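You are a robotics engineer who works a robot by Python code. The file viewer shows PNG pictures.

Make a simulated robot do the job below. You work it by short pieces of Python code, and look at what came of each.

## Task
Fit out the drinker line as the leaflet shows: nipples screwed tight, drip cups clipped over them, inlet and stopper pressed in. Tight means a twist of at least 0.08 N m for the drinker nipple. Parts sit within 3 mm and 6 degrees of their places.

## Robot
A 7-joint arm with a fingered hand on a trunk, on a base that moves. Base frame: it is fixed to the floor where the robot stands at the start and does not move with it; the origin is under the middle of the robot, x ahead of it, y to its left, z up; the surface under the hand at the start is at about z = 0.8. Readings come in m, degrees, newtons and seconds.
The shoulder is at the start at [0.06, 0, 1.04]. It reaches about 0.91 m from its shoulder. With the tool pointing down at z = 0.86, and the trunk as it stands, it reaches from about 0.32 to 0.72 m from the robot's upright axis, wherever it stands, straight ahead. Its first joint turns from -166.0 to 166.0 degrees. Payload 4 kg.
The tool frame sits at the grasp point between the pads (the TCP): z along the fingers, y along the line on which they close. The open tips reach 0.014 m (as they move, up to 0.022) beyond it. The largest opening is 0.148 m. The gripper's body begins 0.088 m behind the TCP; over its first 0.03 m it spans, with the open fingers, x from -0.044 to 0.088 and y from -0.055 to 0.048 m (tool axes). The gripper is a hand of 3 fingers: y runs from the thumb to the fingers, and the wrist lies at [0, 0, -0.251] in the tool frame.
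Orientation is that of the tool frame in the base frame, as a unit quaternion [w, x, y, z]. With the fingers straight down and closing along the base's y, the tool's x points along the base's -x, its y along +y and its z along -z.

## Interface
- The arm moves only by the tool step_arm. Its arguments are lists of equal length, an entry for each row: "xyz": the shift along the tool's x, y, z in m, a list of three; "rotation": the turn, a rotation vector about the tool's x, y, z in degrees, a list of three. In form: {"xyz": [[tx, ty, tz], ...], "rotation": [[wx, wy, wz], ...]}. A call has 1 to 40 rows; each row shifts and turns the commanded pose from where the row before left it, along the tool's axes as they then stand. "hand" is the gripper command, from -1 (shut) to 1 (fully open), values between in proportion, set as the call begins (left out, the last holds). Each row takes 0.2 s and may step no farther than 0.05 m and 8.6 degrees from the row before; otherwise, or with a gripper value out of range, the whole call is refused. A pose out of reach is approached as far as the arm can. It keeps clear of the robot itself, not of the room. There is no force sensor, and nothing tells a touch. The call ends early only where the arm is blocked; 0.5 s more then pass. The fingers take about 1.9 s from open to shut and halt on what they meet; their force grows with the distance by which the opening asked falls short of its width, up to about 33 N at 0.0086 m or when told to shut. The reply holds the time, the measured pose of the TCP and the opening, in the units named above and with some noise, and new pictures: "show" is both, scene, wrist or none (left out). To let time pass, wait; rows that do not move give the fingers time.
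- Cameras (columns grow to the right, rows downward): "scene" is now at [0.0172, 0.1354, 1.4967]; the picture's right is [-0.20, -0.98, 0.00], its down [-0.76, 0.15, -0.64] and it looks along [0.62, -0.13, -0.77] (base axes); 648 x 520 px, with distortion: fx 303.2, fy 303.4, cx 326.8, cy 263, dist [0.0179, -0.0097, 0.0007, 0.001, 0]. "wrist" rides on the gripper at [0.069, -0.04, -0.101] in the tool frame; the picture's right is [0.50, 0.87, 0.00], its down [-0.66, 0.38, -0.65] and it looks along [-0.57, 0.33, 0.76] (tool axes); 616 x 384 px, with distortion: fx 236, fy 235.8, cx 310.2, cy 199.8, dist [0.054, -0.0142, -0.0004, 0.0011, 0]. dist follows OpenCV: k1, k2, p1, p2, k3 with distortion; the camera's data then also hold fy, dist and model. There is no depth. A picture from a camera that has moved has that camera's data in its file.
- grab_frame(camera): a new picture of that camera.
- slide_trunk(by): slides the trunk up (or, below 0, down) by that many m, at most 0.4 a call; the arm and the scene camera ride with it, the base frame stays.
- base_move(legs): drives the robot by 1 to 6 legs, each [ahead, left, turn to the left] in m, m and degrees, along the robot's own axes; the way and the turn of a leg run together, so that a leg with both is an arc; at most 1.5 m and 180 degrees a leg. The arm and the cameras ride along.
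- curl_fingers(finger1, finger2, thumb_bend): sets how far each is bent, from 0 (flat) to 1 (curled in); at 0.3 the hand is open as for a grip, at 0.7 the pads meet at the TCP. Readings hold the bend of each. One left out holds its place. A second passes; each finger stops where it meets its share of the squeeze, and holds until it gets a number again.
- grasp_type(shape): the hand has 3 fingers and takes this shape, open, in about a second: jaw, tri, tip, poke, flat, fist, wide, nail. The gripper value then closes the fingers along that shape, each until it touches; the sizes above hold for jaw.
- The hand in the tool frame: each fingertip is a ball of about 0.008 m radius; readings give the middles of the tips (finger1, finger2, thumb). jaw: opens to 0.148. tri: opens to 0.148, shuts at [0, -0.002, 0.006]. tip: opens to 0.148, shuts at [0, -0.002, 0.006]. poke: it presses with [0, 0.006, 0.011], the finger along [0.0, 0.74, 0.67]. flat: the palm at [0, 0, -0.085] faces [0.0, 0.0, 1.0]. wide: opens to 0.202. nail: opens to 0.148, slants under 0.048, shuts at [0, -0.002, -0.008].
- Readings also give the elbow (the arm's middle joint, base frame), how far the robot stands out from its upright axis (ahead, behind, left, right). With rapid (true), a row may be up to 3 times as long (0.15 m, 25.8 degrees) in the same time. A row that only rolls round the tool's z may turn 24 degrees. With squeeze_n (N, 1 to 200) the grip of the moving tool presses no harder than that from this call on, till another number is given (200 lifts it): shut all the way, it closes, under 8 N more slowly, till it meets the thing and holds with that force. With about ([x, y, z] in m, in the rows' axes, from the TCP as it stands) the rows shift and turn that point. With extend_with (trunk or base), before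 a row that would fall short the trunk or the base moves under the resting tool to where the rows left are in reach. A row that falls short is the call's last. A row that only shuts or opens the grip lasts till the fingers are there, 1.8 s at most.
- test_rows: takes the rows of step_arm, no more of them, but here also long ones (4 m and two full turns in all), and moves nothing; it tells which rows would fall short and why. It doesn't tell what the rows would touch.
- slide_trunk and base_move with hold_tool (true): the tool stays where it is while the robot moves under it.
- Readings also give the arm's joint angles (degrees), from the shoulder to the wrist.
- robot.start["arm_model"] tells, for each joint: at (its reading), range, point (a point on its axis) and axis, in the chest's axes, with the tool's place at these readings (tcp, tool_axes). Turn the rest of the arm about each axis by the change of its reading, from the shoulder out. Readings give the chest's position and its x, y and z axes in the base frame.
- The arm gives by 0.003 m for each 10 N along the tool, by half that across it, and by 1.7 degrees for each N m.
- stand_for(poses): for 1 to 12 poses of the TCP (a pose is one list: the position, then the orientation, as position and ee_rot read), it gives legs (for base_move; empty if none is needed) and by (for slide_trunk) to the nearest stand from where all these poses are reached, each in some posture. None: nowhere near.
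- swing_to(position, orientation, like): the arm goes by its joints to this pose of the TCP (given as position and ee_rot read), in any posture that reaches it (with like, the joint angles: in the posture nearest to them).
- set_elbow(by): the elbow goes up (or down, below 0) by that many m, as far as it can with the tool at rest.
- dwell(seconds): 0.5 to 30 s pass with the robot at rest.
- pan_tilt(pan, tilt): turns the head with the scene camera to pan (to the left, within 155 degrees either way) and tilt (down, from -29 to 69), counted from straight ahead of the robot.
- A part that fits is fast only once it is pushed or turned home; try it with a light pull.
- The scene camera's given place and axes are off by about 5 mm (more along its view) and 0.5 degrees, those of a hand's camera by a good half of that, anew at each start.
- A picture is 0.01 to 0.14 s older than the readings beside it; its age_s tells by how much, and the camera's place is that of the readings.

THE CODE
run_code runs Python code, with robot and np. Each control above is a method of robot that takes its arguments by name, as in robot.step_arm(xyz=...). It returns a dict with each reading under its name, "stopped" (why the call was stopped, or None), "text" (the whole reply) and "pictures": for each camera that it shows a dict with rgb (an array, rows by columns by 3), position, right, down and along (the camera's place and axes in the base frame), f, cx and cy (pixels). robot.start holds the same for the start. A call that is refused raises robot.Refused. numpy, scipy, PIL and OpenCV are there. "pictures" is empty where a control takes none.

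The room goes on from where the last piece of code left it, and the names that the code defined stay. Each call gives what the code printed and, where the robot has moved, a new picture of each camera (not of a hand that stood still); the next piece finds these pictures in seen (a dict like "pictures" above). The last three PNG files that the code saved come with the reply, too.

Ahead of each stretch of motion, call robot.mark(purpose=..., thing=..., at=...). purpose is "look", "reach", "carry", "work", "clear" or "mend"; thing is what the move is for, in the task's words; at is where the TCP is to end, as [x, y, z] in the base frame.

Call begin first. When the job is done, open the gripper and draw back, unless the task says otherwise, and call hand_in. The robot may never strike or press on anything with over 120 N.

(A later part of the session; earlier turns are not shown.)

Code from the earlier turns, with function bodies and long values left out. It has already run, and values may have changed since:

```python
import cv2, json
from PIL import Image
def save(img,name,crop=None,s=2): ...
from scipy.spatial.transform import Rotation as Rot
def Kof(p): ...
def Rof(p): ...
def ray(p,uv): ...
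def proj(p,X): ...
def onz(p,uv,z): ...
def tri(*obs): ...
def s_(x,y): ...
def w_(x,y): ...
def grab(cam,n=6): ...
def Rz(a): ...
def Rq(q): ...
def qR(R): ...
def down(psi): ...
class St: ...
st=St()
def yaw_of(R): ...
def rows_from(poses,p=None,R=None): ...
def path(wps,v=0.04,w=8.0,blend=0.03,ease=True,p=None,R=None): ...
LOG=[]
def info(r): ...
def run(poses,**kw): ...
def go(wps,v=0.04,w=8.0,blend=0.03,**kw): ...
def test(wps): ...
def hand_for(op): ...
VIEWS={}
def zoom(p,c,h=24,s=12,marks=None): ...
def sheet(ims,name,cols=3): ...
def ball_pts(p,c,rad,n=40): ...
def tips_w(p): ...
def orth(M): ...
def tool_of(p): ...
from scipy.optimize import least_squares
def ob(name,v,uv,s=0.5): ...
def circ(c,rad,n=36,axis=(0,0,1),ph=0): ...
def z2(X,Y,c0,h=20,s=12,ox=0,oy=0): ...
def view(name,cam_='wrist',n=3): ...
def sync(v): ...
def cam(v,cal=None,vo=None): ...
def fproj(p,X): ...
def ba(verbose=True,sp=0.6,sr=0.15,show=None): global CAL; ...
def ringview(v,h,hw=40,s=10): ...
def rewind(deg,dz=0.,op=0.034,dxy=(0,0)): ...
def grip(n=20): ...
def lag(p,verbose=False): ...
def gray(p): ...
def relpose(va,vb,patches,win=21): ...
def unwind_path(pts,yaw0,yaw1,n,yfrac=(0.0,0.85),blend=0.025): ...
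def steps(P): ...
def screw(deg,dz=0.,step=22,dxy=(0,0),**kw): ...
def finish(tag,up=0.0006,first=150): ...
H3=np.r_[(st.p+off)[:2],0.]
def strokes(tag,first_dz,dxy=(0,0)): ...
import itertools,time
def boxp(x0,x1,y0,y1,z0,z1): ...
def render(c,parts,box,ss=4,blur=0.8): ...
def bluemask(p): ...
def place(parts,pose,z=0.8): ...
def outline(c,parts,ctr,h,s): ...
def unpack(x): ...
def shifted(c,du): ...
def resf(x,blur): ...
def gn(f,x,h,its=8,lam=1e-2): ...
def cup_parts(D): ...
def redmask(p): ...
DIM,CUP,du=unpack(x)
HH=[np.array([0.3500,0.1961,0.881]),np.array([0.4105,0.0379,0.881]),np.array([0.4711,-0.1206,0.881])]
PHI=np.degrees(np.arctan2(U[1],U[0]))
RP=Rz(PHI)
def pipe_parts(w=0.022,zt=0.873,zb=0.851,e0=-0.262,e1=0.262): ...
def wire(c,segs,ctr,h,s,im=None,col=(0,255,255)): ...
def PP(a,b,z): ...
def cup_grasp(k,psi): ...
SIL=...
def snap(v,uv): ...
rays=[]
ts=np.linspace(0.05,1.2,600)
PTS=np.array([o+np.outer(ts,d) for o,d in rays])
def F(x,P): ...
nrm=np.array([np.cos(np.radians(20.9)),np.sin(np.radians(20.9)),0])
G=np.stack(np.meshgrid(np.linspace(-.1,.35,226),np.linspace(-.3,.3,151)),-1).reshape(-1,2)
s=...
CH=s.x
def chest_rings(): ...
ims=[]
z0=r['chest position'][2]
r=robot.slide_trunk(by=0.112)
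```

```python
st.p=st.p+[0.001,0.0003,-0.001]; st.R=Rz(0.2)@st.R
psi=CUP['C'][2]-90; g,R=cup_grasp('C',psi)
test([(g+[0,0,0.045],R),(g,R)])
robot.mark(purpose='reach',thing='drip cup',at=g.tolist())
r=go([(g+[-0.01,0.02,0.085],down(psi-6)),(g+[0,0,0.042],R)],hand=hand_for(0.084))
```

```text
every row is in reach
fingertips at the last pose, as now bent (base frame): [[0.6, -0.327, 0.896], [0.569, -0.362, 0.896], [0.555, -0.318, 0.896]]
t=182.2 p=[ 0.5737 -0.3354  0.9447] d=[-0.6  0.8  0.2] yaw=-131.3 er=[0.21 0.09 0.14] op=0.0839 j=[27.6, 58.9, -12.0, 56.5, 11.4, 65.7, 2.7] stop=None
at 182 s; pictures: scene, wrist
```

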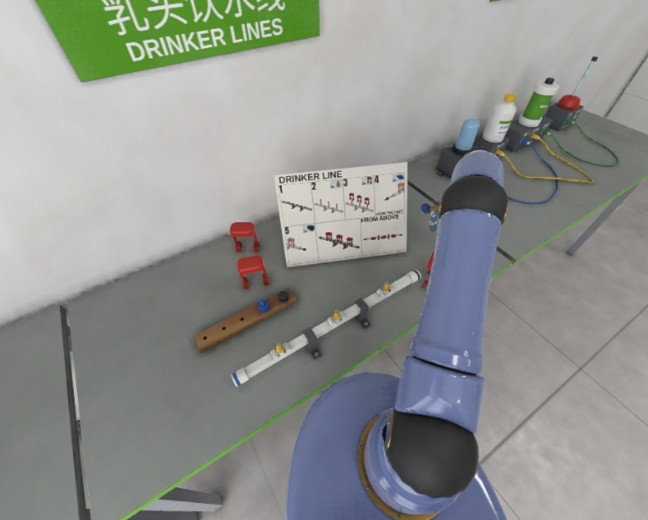

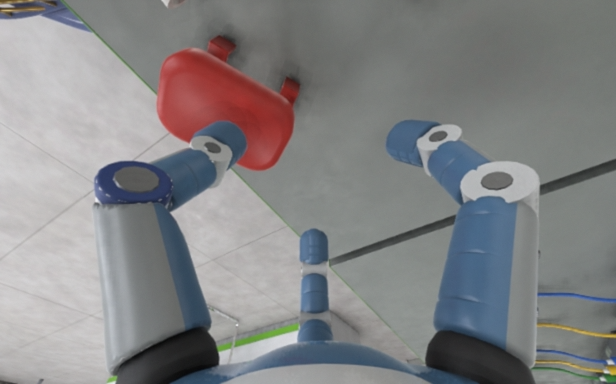

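```python
view('w51');print(st.last['fingertips'])
def handmask(p,dil=5):
    im=p['rgb'].astype(np.float32); b=((im[...,2]-im[...,0])>0.2*im[...,2]+3).astype(np.uint8)
    return cv2.dilate(b,np.ones((dil,dil)))>0
def fit_standing(k,vs,boxes=None,ign=None):
    P=cup_parts(DIM);data=[]
    for i,v in enumerate(vs):
        c=cam(v);uv=fproj(c,np.vstack(place(P,CUP[k])))
        b=(max(int(uv[:,0].min())-12,0),max(int(uv[:,1].min())-12,0),min(int(uv[:,0].max())+12,c['rgb'].shape[1]),min(int(uv[:,1].max())+12,c['rgb'].shape[0]))
        w=~handmask(c)
        if ign and v in ign:
            for q in ign[v]: w[q[1]:q[3],q[0]:q[2]]=0
        data.append((c,b,redmask(c)[b[1]:b[3],b[0]:b[2]],w[b[1]:b[3],b[0]:b[2]]))
    def f(x,bl): return np.concatenate([((render(c,place(P,x*[1e-3,1e-3,1]),b,blur=bl)-(cv2.GaussianBlur(m,(0,0),bl) if bl>1 else m))*w).ravel() for c,b,m,w in data])
    x=CUP[k]*[1e3,1e3,1]
    for bl in(2.5,0.8): x,cst=gn(lambda x:f(x,bl),x,np.full(3,0.4),6)
    print(k,vs,x,'was',CUP[k],'cost',round(cst)); return x*[1e-3,1e-3,1]
fit_standing('C',['w50'])
cC=fit_standing('C',['w51'])
c=cam('w51')
Image.fromarray(outline(c,place(cup_parts(DIM),cC),(314,150),130,5)).save('z.png')
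```

```text
w51 tcp [ 0.5751 -0.3371  0.9449] d [ 0.8  -0.92  0.4 ] yaw -131.32 er [0.12 0.02 0.15]
[[0.0433, 0.0251, 0.0057], [-0.043, 0.025, 0.006], [-0.0001, -0.0506, 0.0061]]
C ['w50'] [ 579.6221 -341.3681  -41.6889] was [  0.5797  -0.3409 -41.4666] cost 27
C ['w51'] [ 578.8117 -349.5803  -40.2073] was [  0.5797  -0.3409 -41.4666] cost 8958
at 182 s; pictures: z.png
```

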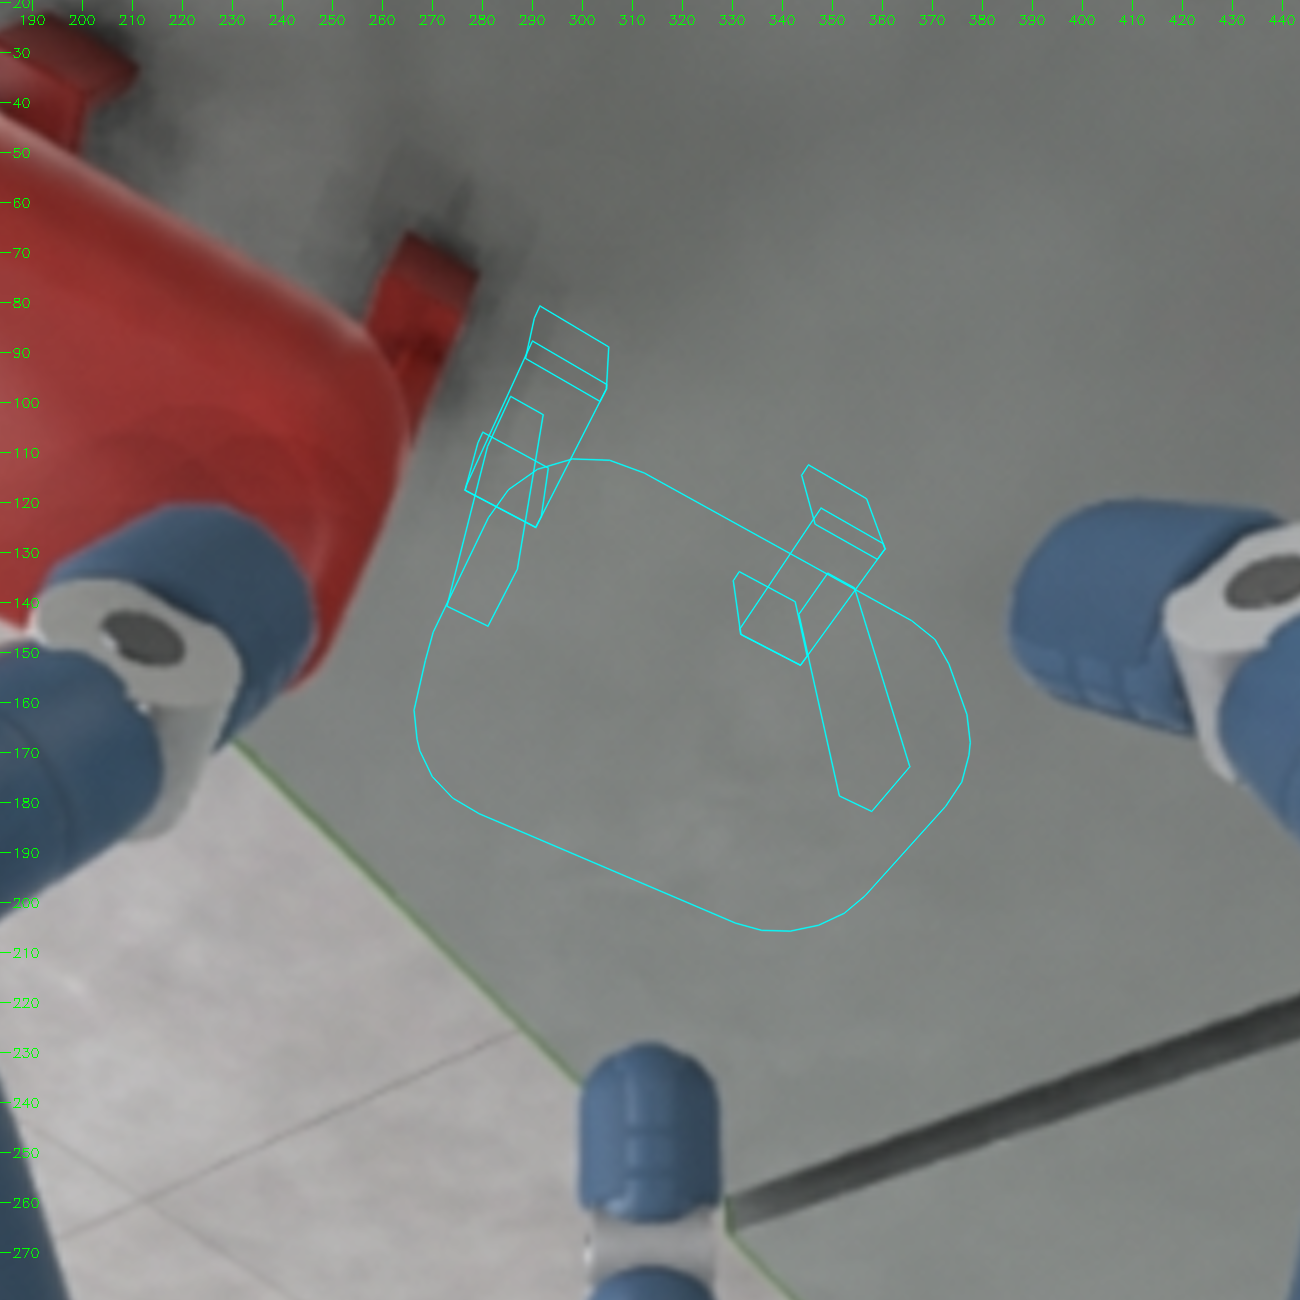

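```python
c=cam('w51');print(c['position'],c['along'],c['right'],c['tcp'])
print([onz(c,u,0.8) for u in[(265,66),(279,74),(292,77),(300,83),(222,36),(236,42)]])
S4=view('s4','scene')
w=robot.grab_frame(camera='wrist')['pictures']['wrist']
Pm=place(cup_parts(DIM),CUP['C'])
sheet([outline(cam('s4'),Pm,(435,265),40,8),outline(cam('s2'),Pm,(445,235),40,8),outline(cam('w50'),Pm,(540,50),80,4),cv2.resize(outline(c,Pm,(280,130),160,4),(640,640))],'z.png',2)
print(VIEWS['w51']['rgb'].shape,np.abs(w['rgb'].astype(int)-VIEWS['w51']['rgb']).mean(),np.abs(seen['wrist']['rgb'].astype(int)-VIEWS['w51']['rgb']).mean())
Image.fromarray(np.vstack([VIEWS['w51']['rgb'],w['rgb']])).save('w.png')
```

```text
[ 0.5887 -0.2554  1.0494] [-0.1274 -0.6382 -0.7593] [ 0.9808 -0.1952 -0.0005] [ 0.5751 -0.3371  0.9449]
[array([ 0.5376, -0.2967,  0.8   ]), array([ 0.5485, -0.3055,  0.8   ]), array([ 0.5599, -0.3103,  0.8   ]), array([ 0.5663, -0.3169,  0.8   ]), array([ 0.5087, -0.2686,  0.8   ]), array([ 0.5188, -0.2747,  0.8   ])]
(384, 616, 3) 1.9502291328463204 6.995975378787879
at 182 s; pictures: z.png, w.png
```

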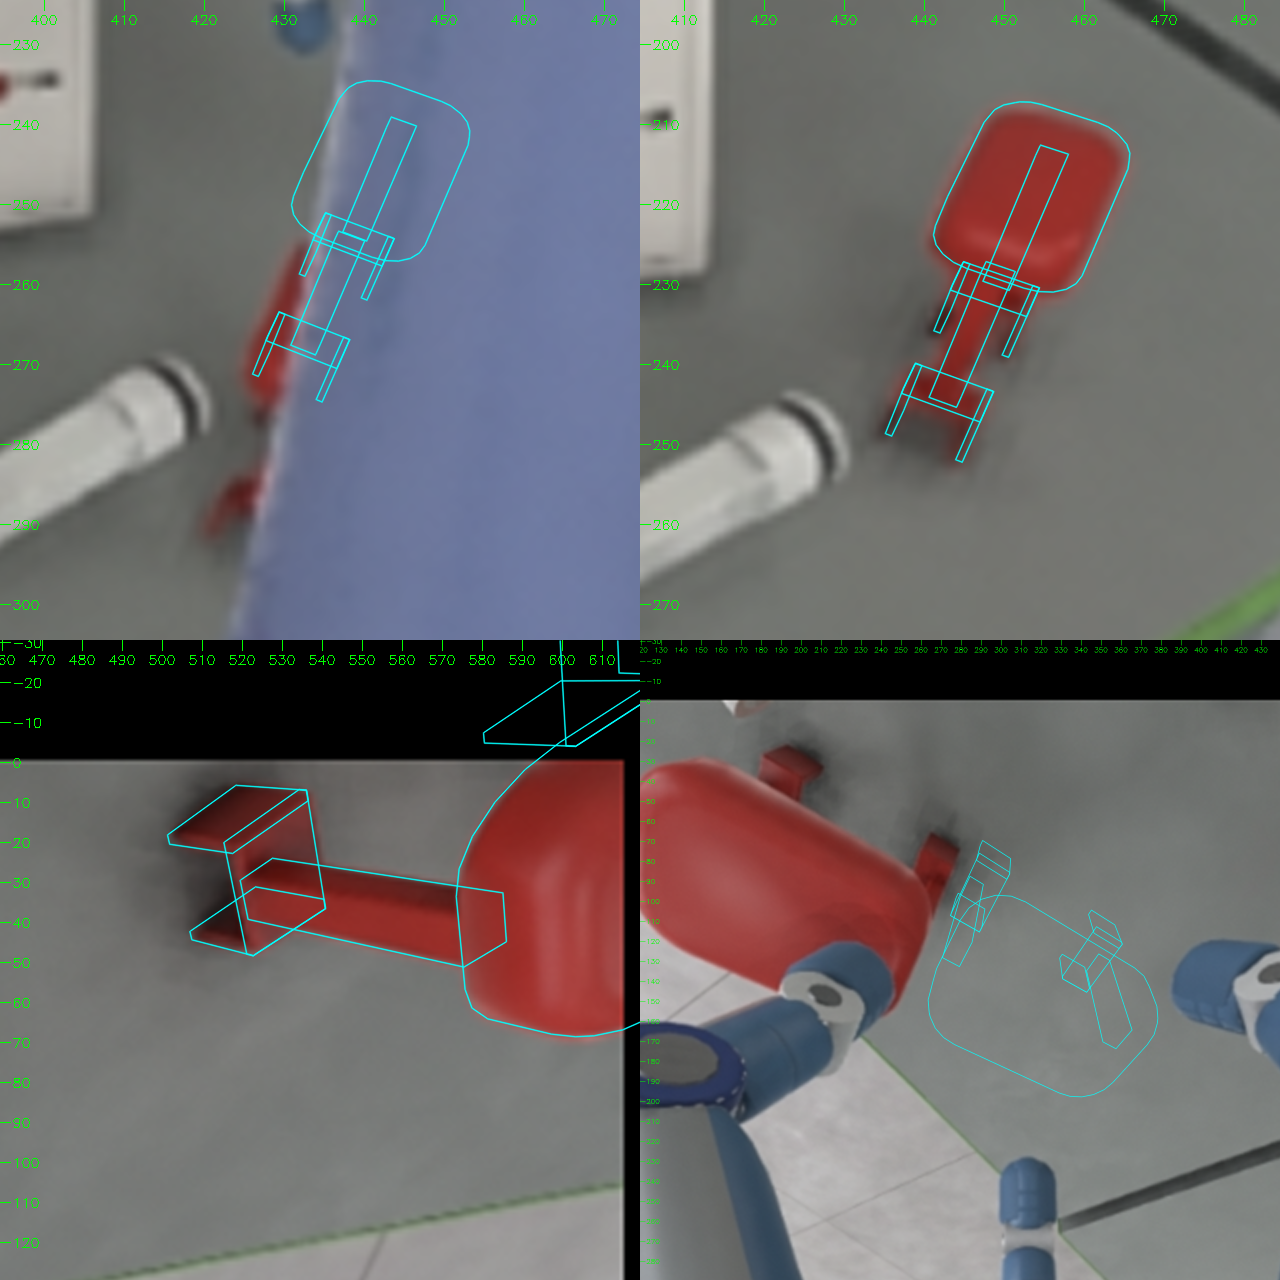

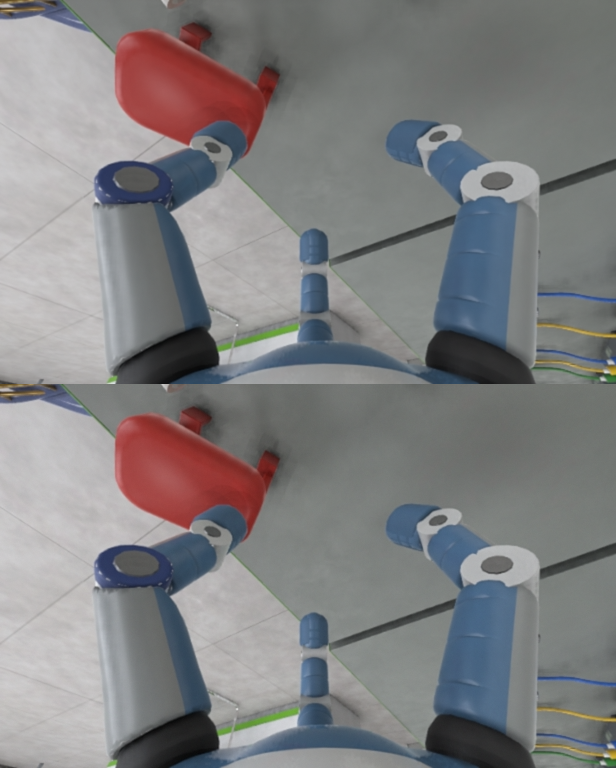

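```python
a=view('w52');time.sleep(1.0);b=view('w53')
print('red diff',np.abs(redmask(a)-redmask(b)).sum(),np.abs(redmask(a)-redmask(VIEWS['w51'])).sum(),redmask(a).sum())
Cold=CUP['C'].copy()
CUP['C']=np.array([0.5185,-0.2915,-41.5]);CUP['C']=fit_standing('C',['w53'],ign={'w53':[(188,132,240,175)]})
CUP['C']=fit_standing('C',['w53'],ign={'w53':[(188,132,240,175)]})
print('moved',(CUP['C']-Cold),np.linalg.norm((CUP['C']-Cold)[:2]))
Pm=place(cup_parts(DIM),CUP['C'])
view('s5','scene')
sheet([outline(cam('w53'),Pm,(200,90),100,4),outline(cam('s5'),Pm,(425,275),40,10)],'z.png',2)
print(RP.T@(np.r_[CUP['C'][:2],0]-np.r_[HH[1][:2],0]))
```

```text
w52 tcp [ 0.5751 -0.3371  0.9449] d [ 0.8  -0.92  0.4 ] yaw -131.32 er [0.12 0.02 0.15]
w53 tcp [ 0.5751 -0.3371  0.9449] d [ 0.8  -0.92  0.4 ] yaw -131.32 er [0.12 0.02 0.15]
red diff 24.659317 23.234695 12572.2
C ['w53'] [ 509.3146 -291.9622  -40.4397] was [  0.5185  -0.2915 -41.5   ] cost 106
C ['w53'] [ 509.0345 -291.8537  -40.5657] was [  0.5093  -0.292  -40.4397] cost 129
moved [-0.0707  0.0491  0.9009] 0.08602660036060353
[-0.3432  0.0257  0.    ]
at 182 s; pictures: z.png
```

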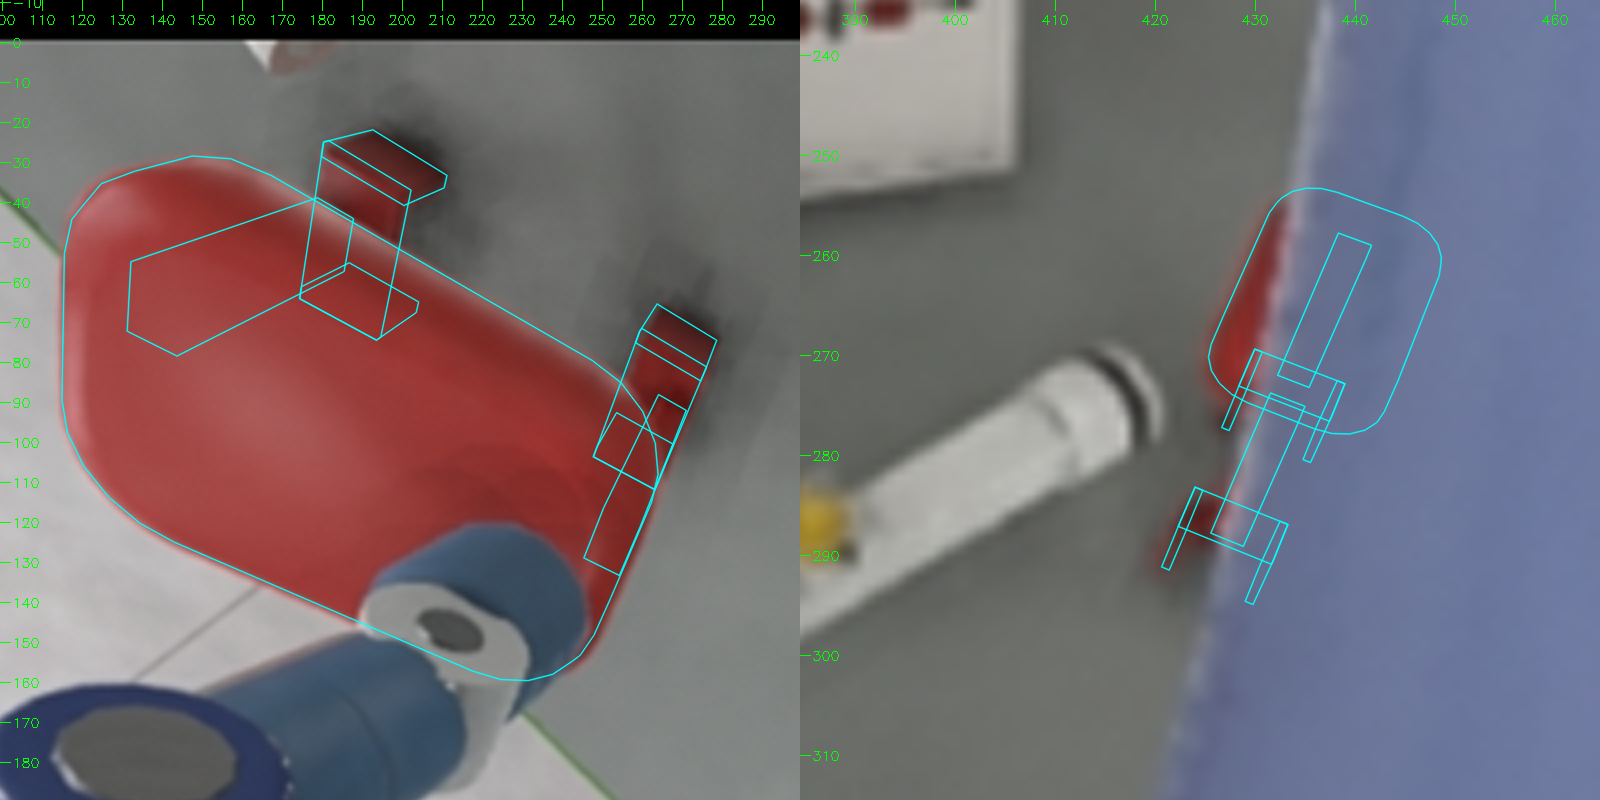

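```python
psi=CUP['C'][2]-90; g,R=cup_grasp('C',psi)
robot.mark(purpose='reach',thing='drip cup',at=g.tolist())
r=go([(g+[0,0,0.036],R)],v=0.03)
```

```text
t=183.9 p=[ 0.5048 -0.2873  0.938 ] d=[ 1.2 -0.1 -0.5] yaw=-130.5 er=[0.   0.   0.11] op=0.0839 j=[24.8, 44.2, -12.0, 86.7, 10.8, 50.1, 0.0] stop=None
at 184 s; pictures: scene, wrist
```

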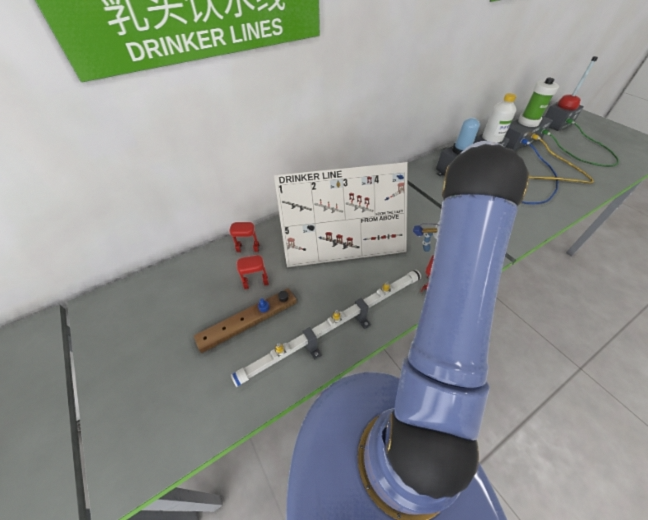

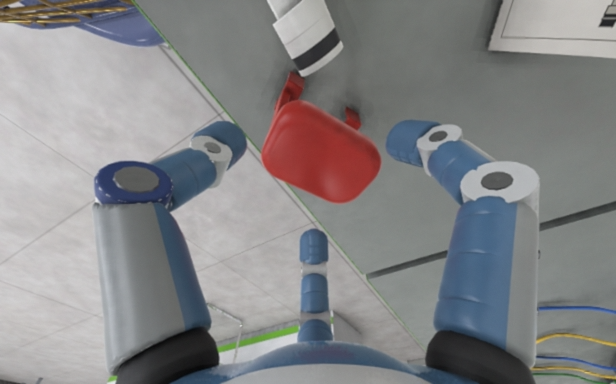

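```python
view('w54')
cC=fit_standing('C',['w54']);c=cam('w54')
print('cup in tool',c['Rt'].T@(np.r_[cC[:2],0.8965]-c['tcp'])*1000,cC[2]-90-yaw_of(c['Rt']))
Image.fromarray(outline(c,place(cup_parts(DIM),cC),(314,150),100,6)).save('z.png')
```

```text
w54 tcp [ 0.504  -0.2881  0.9381] d [ 0.47 -0.91 -0.36] yaw -130.44 er [ 0.02 -0.01  0.12]
C ['w54'] [ 508.331  -291.3624  -40.7496] was [  0.509   -0.2919 -40.5657] cost 38
cup in tool [ 0.2757  5.3945 41.6348] -0.3086602027769061
at 184 s; pictures: z.png
```

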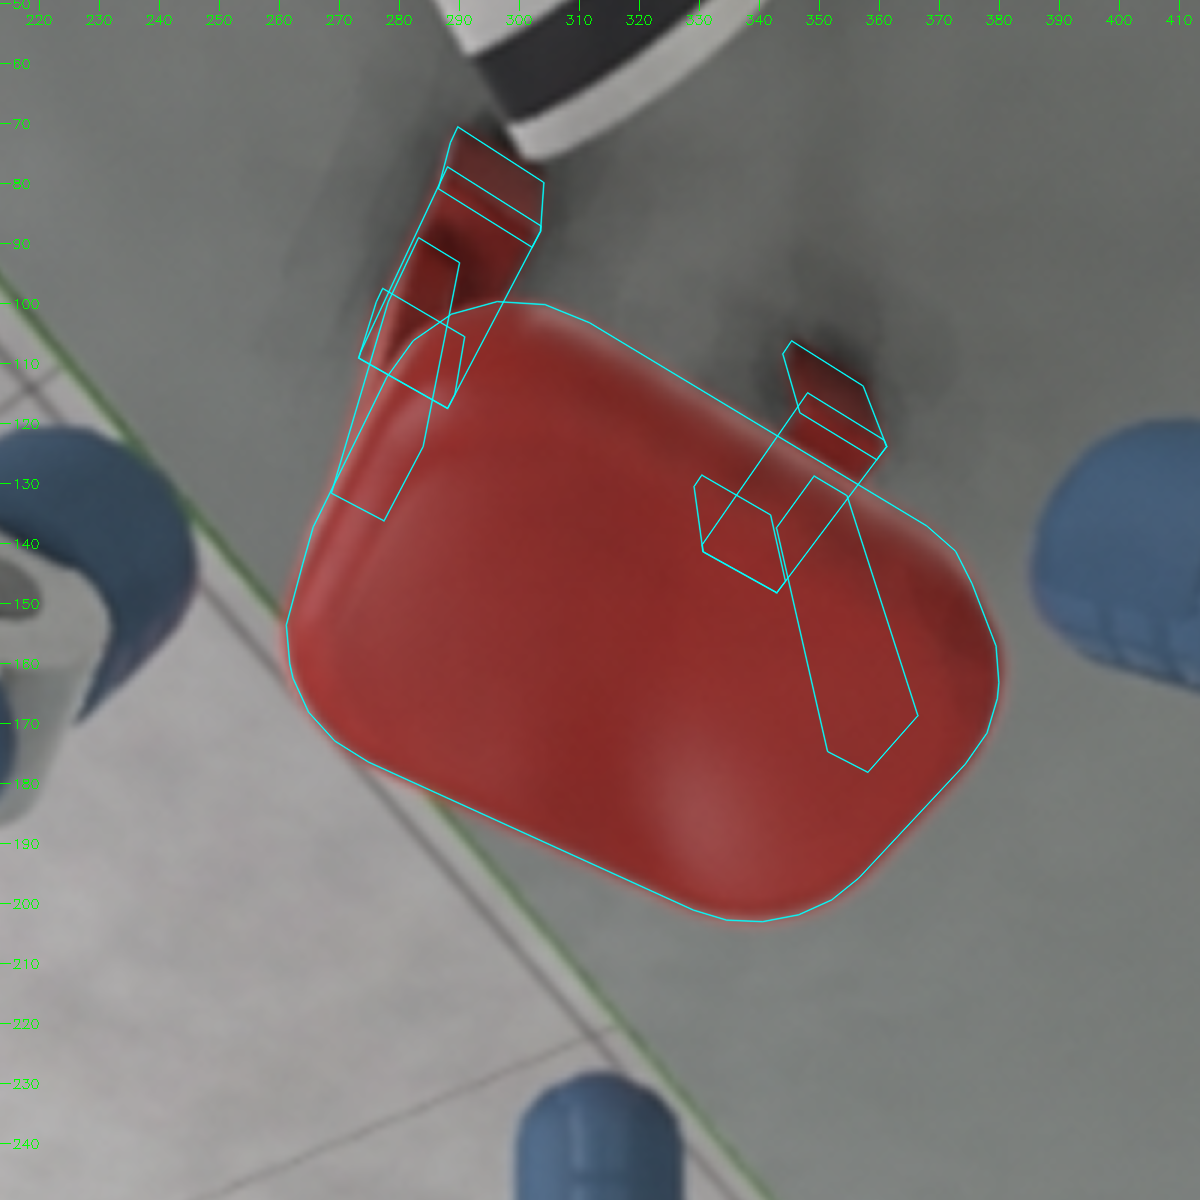

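```python
CUP['C']=cC
rel=c['Rt'].T@(np.r_[cC[:2],0.8965]-c['tcp'])
tgt=st.p+c['Rt']@[rel[0],rel[1]-0.0072,0];tgt[2]=0.9027
r=go([(tgt,down(psi-0.3))],v=0.02)
view('w55');cC=fit_standing('C',['w55']);c=cam('w55')
rel=c['Rt'].T@(np.r_[cC[:2],0.8965]-c['tcp']);print('cup in tool',rel*1000,cC[2]-90-yaw_of(c['Rt']))
if abs(rel[0])<0.002 and abs(rel[1]-0.0072)<0.0025:
    r=run([(st.p,st.R)],hand=-1,squeeze_n=200);print(r['fingertips'],r['bend'])
```

```text
t=184.8 p=[ 0.5025 -0.2863  0.902 ] d=[ 0.1 -0.5 -0.7] yaw=-131.0 er=[ 0.1   0.05 -0.1 ] op=0.0839 j=[25.2, 47.8, -11.3, 87.4, 11.6, 46.0, -0.1] stop=None
w55 tcp [ 0.5042 -0.2858  0.903 ] d [ 1.79 -0.03  0.34] yaw -130.82 er [0.11 0.14 0.05]
C ['w55'] [ 509.7717 -290.6792  -40.1846] was [  0.5083  -0.2914 -40.7496] cost 132
cup in tool [-0.0073  7.4428  6.5181] 0.6336277463453257
t=186.3 p=[ 0.5026 -0.2863  0.9022] d=[ 0.2 -0.5 -0.5] yaw=-131.0 er=[-0.15  0.06 -0.1 ] op=0.0522 j=[25.1, 47.7, -11.3, 87.5, 11.6, 46.0, -0.1] stop=None
[[0.0308, 0.015, 0.005], [-0.0315, 0.0152, 0.0053], [0.0004, -0.0267, 0.0039]] [0.56, 0.56, 0.57]
at 186 s; pictures: scene, wrist
```

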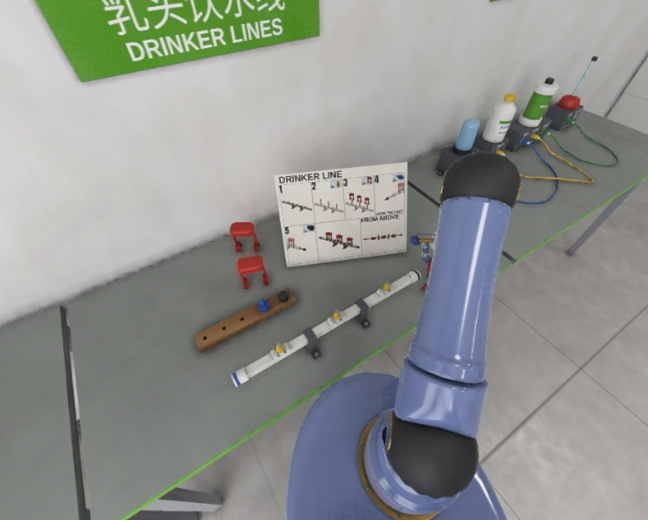

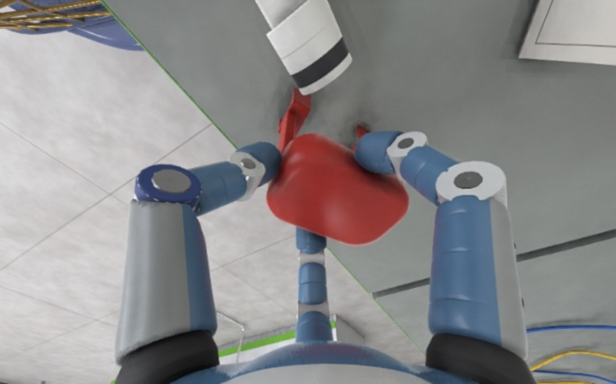

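```python
view('w56')
def handmask(p,dil=5):
    im=p['rgb'].astype(np.float32); b=(((im[...,2]-im[...,0])>0.2*im[...,2]+3)).astype(np.uint8)
    b=cv2.morphologyEx(b,cv2.MORPH_OPEN,np.ones((3,3)))
    b=cv2.morphologyEx(b,cv2.MORPH_CLOSE,cv2.getStructuringElement(cv2.MORPH_ELLIPSE,(25,25)))
    b[redmask(p)>0.8]=0
    return cv2.dilate(b,np.ones((dil,dil)))>0
# cup frame: x along its length, z up, origin under the middle at foot level; nominal attitude in the tool: x->+y, z->-z
RCT=np.array([[0,1.,0],[1,0,0],[0,0,-1]])
def cup_in_tool(x,base=RCT):
    R=Rot.from_rotvec(x[3:],degrees=True).as_matrix()@base
    return x[:3]*1e-3-R@[0,0,0.0965],R
def fit_hand(v,x0=None,base=RCT,hide=None,its=8):
    c=cam(v);P=cup_parts(DIM);x=np.array([0,7,6,0,0,0.]) if x0 is None else np.array(x0,float)
    def parts(x):
        t,R=cup_in_tool(x,base);return [c['tcp']+(Q@R.T+t)@c['Rt'].T for Q in P]
    uv=fproj(c,np.vstack(parts(x)));b=(max(int(uv[:,0].min())-25,0),max(int(uv[:,1].min())-25,0),min(int(uv[:,0].max())+25,616),min(int(uv[:,1].max())+25,384))
    w=(~handmask(c)).astype(float)
    if hide is not None: w*=hide
    w=w[b[1]:b[3],b[0]:b[2]];m=redmask(c)[b[1]:b[3],b[0]:b[2]]
    def f(x,bl):
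        r=render(c,parts(x),b,blur=0.7)
        d=(r-m)*w
        return (cv2.GaussianBlur(d,(0,0),bl) if bl>1 else d).ravel()
    for bl in(4,2,0.8): x,cst=gn(lambda x:f(x,bl),x,np.full(6,0.3),its)
    t,R=cup_in_tool(x,base);Rw=c['Rt']@R;pw=c['tcp']+c['Rt']@t
    print(v,'in tool',np.round(x,2),'cost',round(cst),'| foot centre',pw,'heading %.2f'%np.degrees(np.arctan2(Rw[1,0],Rw[0,0])),'up',Rw[:,2])
    return x,parts(x)
xC,Pw=fit_hand('w56',[0,15,6,0,0,0])
c=cam('w56')
im2=dict(c);im2['rgb']=(c['rgb']*np.where(handmask(c),0.4,1)[...,None]).astype(np.uint8)
sheet([outline(c,Pw,(335,165),90,5),zoom(im2,(335,165),90,5)],'z.png',2)
```

```text
w56 tcp [ 0.5043 -0.2858  0.9033] d [ 1.89 -0.02  0.6 ] yaw -130.80 er [0.07 0.1  0.07]
w56 in tool [ 1.01 14.29  3.9   1.34 -0.2  -0.67] cost 61 | foot centre [ 0.5136 -0.2931  0.8029] heading -40.13 up [ 0.0217 -0.0137  0.9997]
at 186 s; pictures: z.png
```

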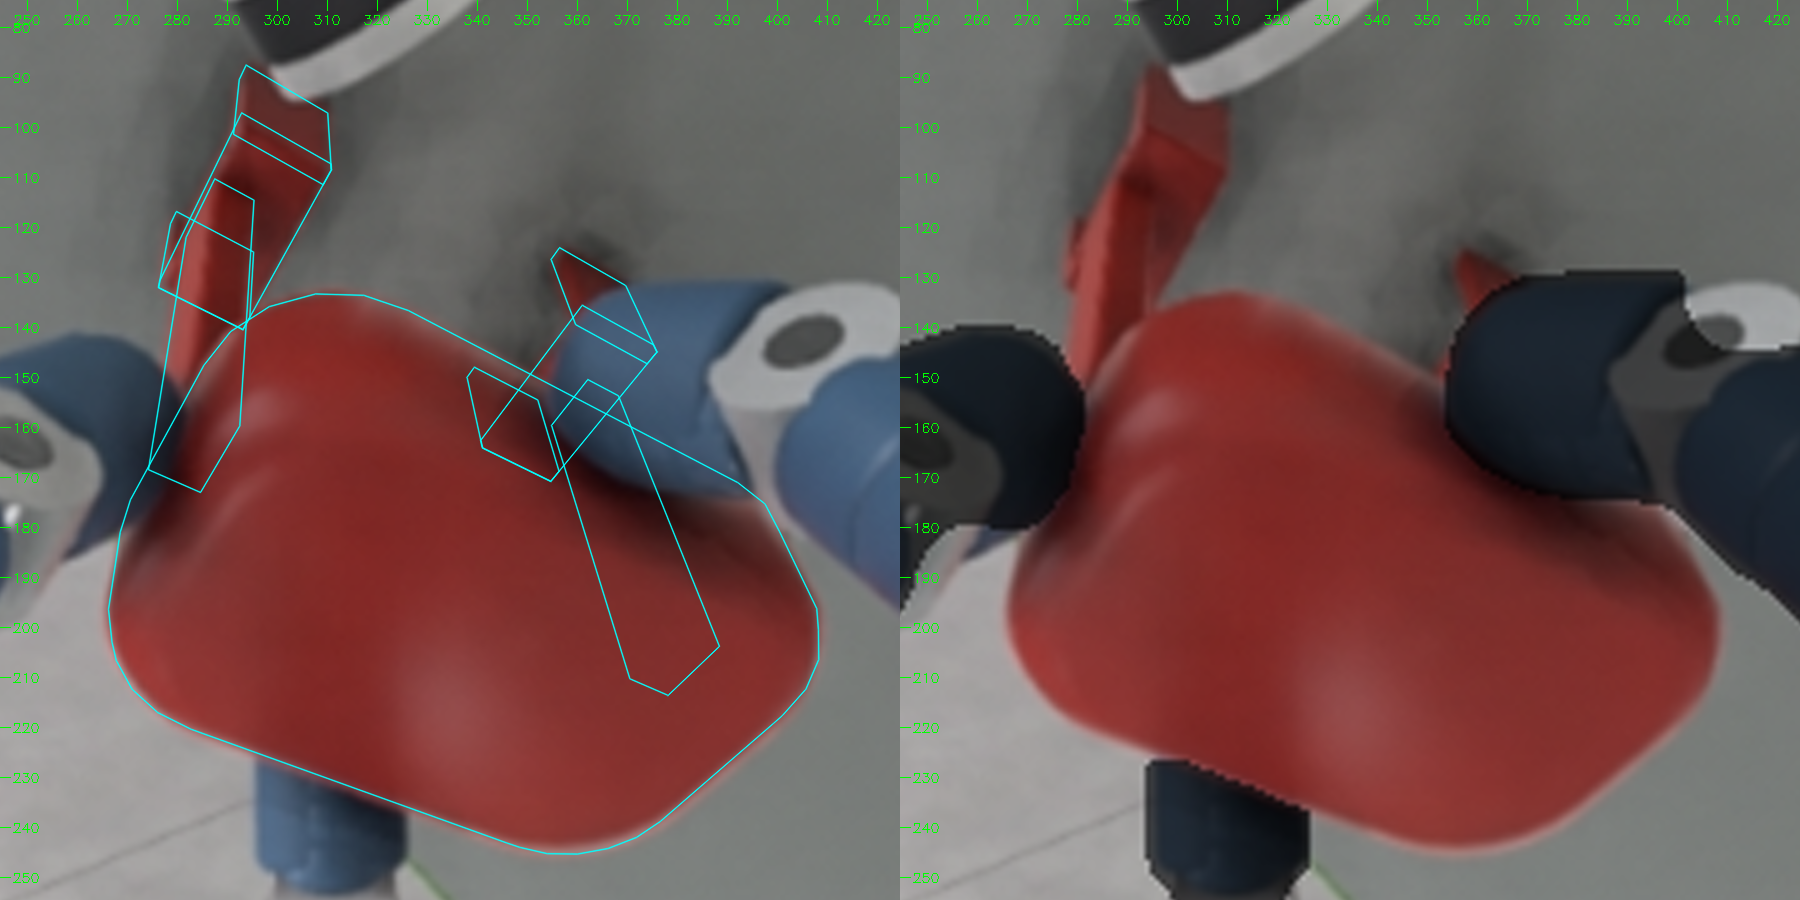

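```python
def tool_for_cup(x,h,zfoot,heading,base=RCT):
    t,R=cup_in_tool(x,base);Rw=Rz(heading);Rt=Rw@R.T
    return np.array([h[0],h[1],zfoot])-Rt@t,Rt
g,R=tool_for_cup(xC,HH[2],0.884,PHI-180);print(g,yaw_of(R),R[:,2])
robot.mark(purpose='carry',thing='drip cup',at=(g-[0,0,0.033]).tolist())
p=st.p.copy()
P=[(p+[0,0,0.008],st.R),(p+[0,0,0.026],st.R)]
P+=path([(p+[0.003,-0.004,0.135],st.R),(np.r_[g[:2],1.04],R),(g,R)],p=P[-1][0],R=st.R,blend=0.022)
for q,Q in P: print(q,round(yaw_of(Q),1))
test(P)
```

```text
[ 0.4652 -0.1075  0.9841] -159.74093121537945 [ 0.0114 -0.0206 -0.9997]
[ 0.5024 -0.2858  0.9107] -130.9
[ 0.5024 -0.2858  0.9287] -130.9
[ 0.5029 -0.2865  0.9486] -130.9
[ 0.504  -0.288   0.9883] -130.9
[ 0.5046 -0.2872  1.0257] -130.9
[ 0.4989 -0.2605  1.0381] -135.5
[ 0.4903 -0.2217  1.0386] -141.7
[ 0.4818 -0.1829  1.039 ] -147.8
[ 0.4732 -0.1441  1.0395] -153.9
[ 0.4663 -0.1124  1.0326] -159.7
[ 0.4652 -0.1075  0.998 ] -159.7
[ 0.4652 -0.1075  0.9841] -159.7
every row is in reach
fingertips at the last pose, as now bent (base frame): [[0.5, -0.11, 0.979], [0.442, -0.131, 0.978], [0.457, -0.081, 0.979]]
at 186 s; pictures: scene, wrist
```

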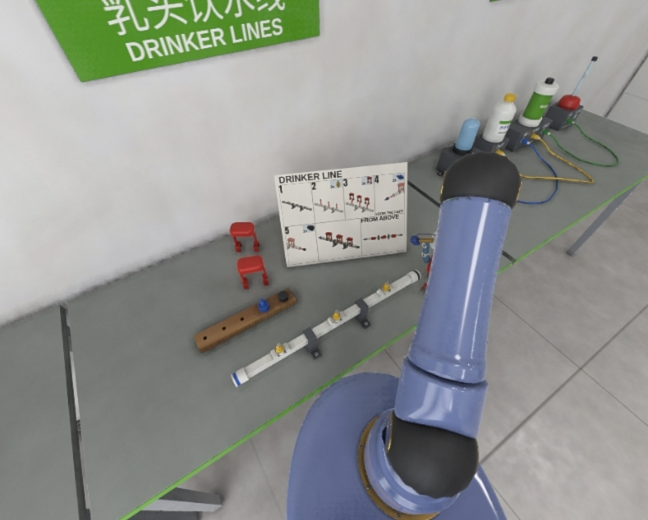

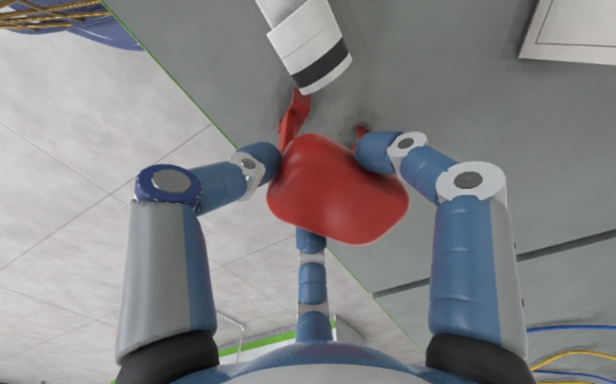

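```python
P=P[:-2]+[(g+[0,0,0.024],R),(g+[0,0,0.008],R),(g,R)]
r=run(P);print(r['fingertips'])
```

```text
t=189.4 p=[ 0.4639 -0.1068  0.9822] d=[-1.3  0.7 -1.9] yaw=-159.7 er=[-0.17  0.41  0.02] op=0.0491 j=[-0.2, 24.8, -17.4, 113.2, 8.9, 42.7, 47.7] stop=None
[[0.0288, 0.0139, 0.0038], [-0.0306, 0.0141, 0.0041], [-0.0003, -0.0229, 0.0031]]
at 189 s; pictures: scene, wrist
```

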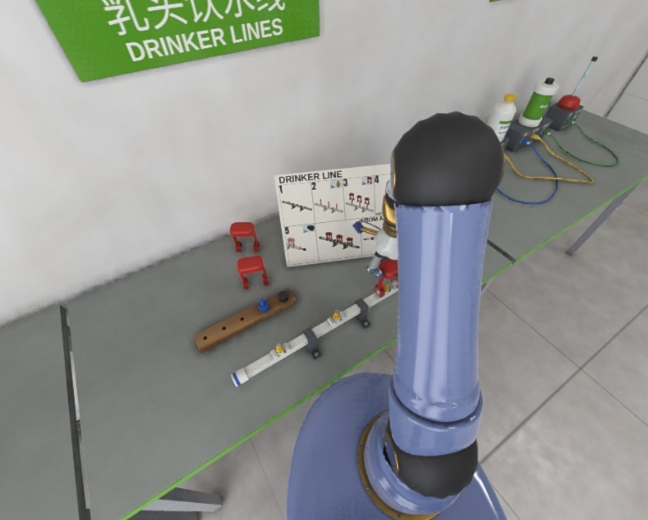

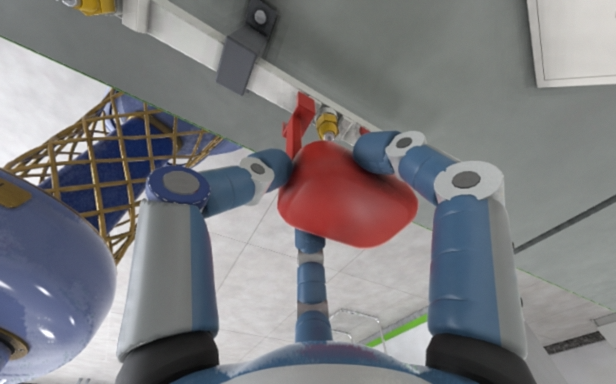

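```python
view('w57');view('s6','scene')
xC,Pw=fit_hand('w57',xC)
c=cam('w57')
def pipe_segs(a0,half=0.07):
    S=[[PP(a0-half,b,z),PP(a0+half,b,z)] for b in(-.011,.011) for z in(0.851,0.873)]
    for s in(-1,1): S.append([PP(a0+s*0.023,-.011,0.873),PP(a0+s*0.023,.011,0.873)])
    S.append(circ(PP(a0,0,0.881),0.0106,24))
    return S
im=outline(c,Pw,(320,125),75,6);im=wire(c,pipe_segs(-0.1695),(320,125),75,6,im,(255,255,0))
sheet([im,zoom(c,(320,125),75,6)],'z.png',2)
```

```text
w57 tcp [ 0.4647 -0.1095  0.9839] d [-0.45 -2.03 -0.21] yaw -159.76 er [-0.09  0.44 -0.02]
w57 in tool [ 1.15 20.88  3.14  3.02 -0.16 -1.09] cost 69 | foot centre [ 0.4713 -0.1262  0.8847] heading -68.68 up [ 0.0175 -0.0263  0.9995]
at 189 s; pictures: z.png
```

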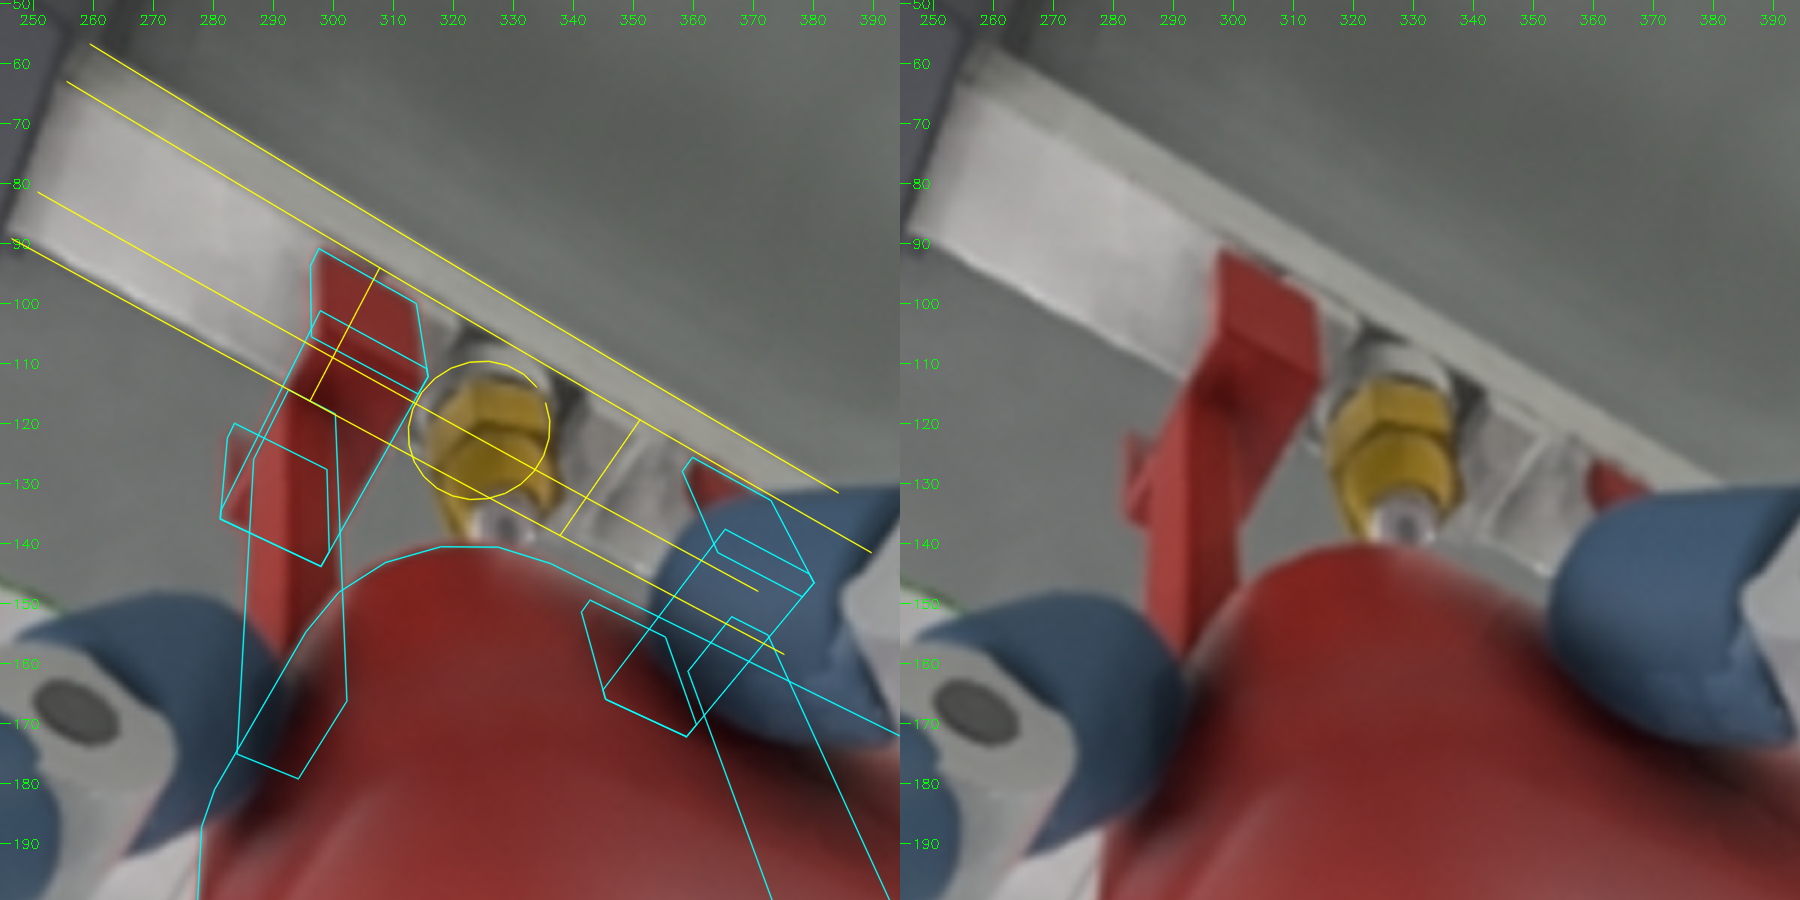

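```python
p=dict(seen['wrist']);p['tcp'],p['Rt']=tool_of(p);VIEWS['wtmp']=p
fit_hand('wtmp',xC)
view('w58');fit_hand('w58',xC)
print(st.last['bend'],LOG[-2]['bend'])
t=robot.test_rows(xyz=[[0,0,0]],rotation=[[0,0,0]]);print(t['text'])
```

```text
wtmp in tool [ 1.15 20.89  3.16  3.03 -0.16 -1.09] cost 70 | foot centre [ 0.4713 -0.1262  0.8847] heading -68.69 up [ 0.0176 -0.0263  0.9995]
w58 tcp [ 0.4647 -0.1095  0.9839] d [-0.45 -2.03 -0.21] yaw -159.76 er [-0.09  0.44 -0.02]
w58 in tool [ 1.16 20.88  3.15  3.02 -0.17 -1.1 ] cost 70 | foot centre [ 0.4713 -0.1262  0.8847] heading -68.68 up [ 0.0176 -0.0262  0.9995]
[0.57, 0.57, 0.59] [0.56, 0.56, 0.57]
every row is in reach
fingertips at the last pose, as now bent (base frame): [[0.499, -0.11, 0.98], [0.443, -0.131, 0.979], [0.458, -0.086, 0.98]]
at 189 s; pictures: scene, wrist
```

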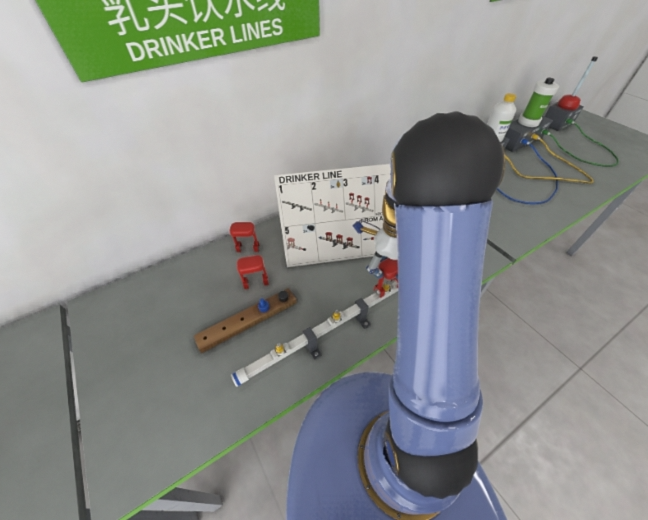

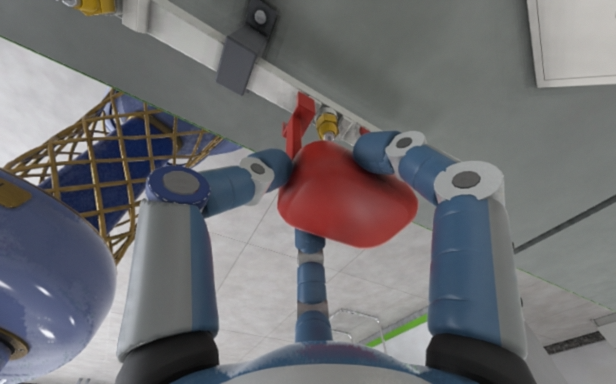

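```python
from scipy.ndimage import map_coordinates,gaussian_filter
def edge_off(c,A,B,n=30,rng=3.0,sign=0,ok=None):
    g=c['rgb'].astype(float).mean(2);X=np.linspace(A,B,n);uv=fproj(c,X);t=np.gradient(uv,axis=0);t/=np.linalg.norm(t,axis=1)[:,None];nn=np.c_[-t[:,1],t[:,0]]
    bad=(cv2.dilate((redmask(c)>0.2).astype(np.uint8),np.ones((5,5)))>0)|handmask(c)
    s=np.arange(-rng,rng+.01,0.1);out=[]
    for x_,u,k in zip(X,uv,nn):
        q=u+np.outer(s,k)
        if q.min()<1 or q[:,0].max()>g.shape[1]-2 or q[:,1].max()>g.shape[0]-2 or bad[q[:,1].round().astype(int),q[:,0].round().astype(int)].any(): continue
        pr=np.mean([map_coordinates(g,[q[:,1]+e*k[0],q[:,0]-e*k[1]],order=3,prefilter=False) for e in(-1,0,1)],0);d=np.abs(np.gradient(pr));i=d.argmax()
        if i<3 or i>len(s)-4 or d[i]<0.4: continue
        w=np.clip(d-0.6*d[i],0,None);w[np.abs(s-s[i])>1.2]=0
        out.append((x_,u+k*(s@w)/w.sum(),k))
    return out
def pipe_fit(v,a0,spans,free_z=False):
    c=cam(v);E=[]
    for (b,z,a1,a2) in spans:
        e=edge_off(c,PP(a0+a1,b,z),PP(a0+a2,b,z));E.append(e)
        if e: print('  edge',b,z,a1,a2,len(e),'off px %.2f sd %.2f'%(np.median([(u-fproj(c,X))@k for X,u,k in e]),np.std([(u-fproj(c,X))@k for X,u,k in e])))
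    A=sum(E,[]);X=np.array([a[0] for a in A]);Uv=np.array([a[1] for a in A]);K=np.array([a[2] for a in A]);ctr=PP(a0,0,0.873)
    def f(x):
        Y=(X-ctr)@Rz(x[1]).T+ctr+RP@[0,x[0]*1e-3,x[2]*1e-3];return np.r_[((fproj(c,Y)-Uv)*K).sum(1),x[2]*(0.01 if free_z else 3),x[1]*2]
    s=least_squares(f,np.zeros(3),loss='soft_l1',f_scale=0.4);print(v,'pipe lateral mm, yaw deg, z mm',s.x);return s.x
SP=[(-.011,0.851,-0.07,0.07),(-.011,0.873,0.04,0.07),(-.011,0.873,-0.07,-0.04),(.011,0.873,0.035,0.07),(-.011,0.851,0.10,0.2),(.011,0.873,0.10,0.14),(-.011,0.873,0.10,0.14)]
pf=pipe_fit('w58',-0.1695,SP);pipe_fit('w58',-0.1695,SP,True)
def cup_vs_pipe(v,x,a0,base=RCT):
    c=cam(v);t,R=cup_in_tool(x,base);Rw=c['Rt']@R;pw=c['tcp']+c['Rt']@t
    q=RP.T@(pw-PP(a0,0,0));Rl=RP.T@Rw
    if Rl[0,0]<0: Rl=Rl@Rz(180)
    print('foot in pipe frame (along, lateral, z)',q*1000,'rot',Rot.from_matrix(Rl).as_rotvec(degrees=True));return q,Rl
cup_vs_pipe('w58',xC,-0.1695)
```

```text
edge -0.011 0.851 -0.07 0.07 27 off px 0.19 sd 0.06
  edge -0.011 0.873 0.04 0.07 30 off px -0.51 sd 0.14
  edge 0.011 0.873 0.035 0.07 30 off px 0.90 sd 0.11
  edge -0.011 0.851 0.1 0.2 11 off px 0.10 sd 0.04
  edge 0.011 0.873 0.1 0.14 30 off px 1.02 sd 0.08
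  edge -0.011 0.873 0.1 0.14 26 off px -0.73 sd 0.12
w58 pipe lateral mm, yaw deg, z mm [ 1.4923  0.1311 -6.1005]
  edge -0.011 0.851 -0.07 0.07 27 off px 0.19 sd 0.06
  edge -0.011 0.873 0.04 0.07 30 off px -0.51 sd 0.14
  edge 0.011 0.873 0.035 0.07 30 off px 0.90 sd 0.11
  edge -0.011 0.851 0.1 0.2 11 off px 0.10 sd 0.04
  edge 0.011 0.873 0.1 0.14 30 off px 1.02 sd 0.08
  edge -0.011 0.873 0.1 0.14 26 off px -0.73 sd 0.12
w58 pipe lateral mm, yaw deg, z mm [ 2.6292  0.2067 -9.9597]
foot in pipe frame (along, lateral, z) [ -5.5206   1.7866 884.7126] rot [ 0.3907 -1.764   0.3996]
at 189 s; pictures: none, as the robot has not moved
```

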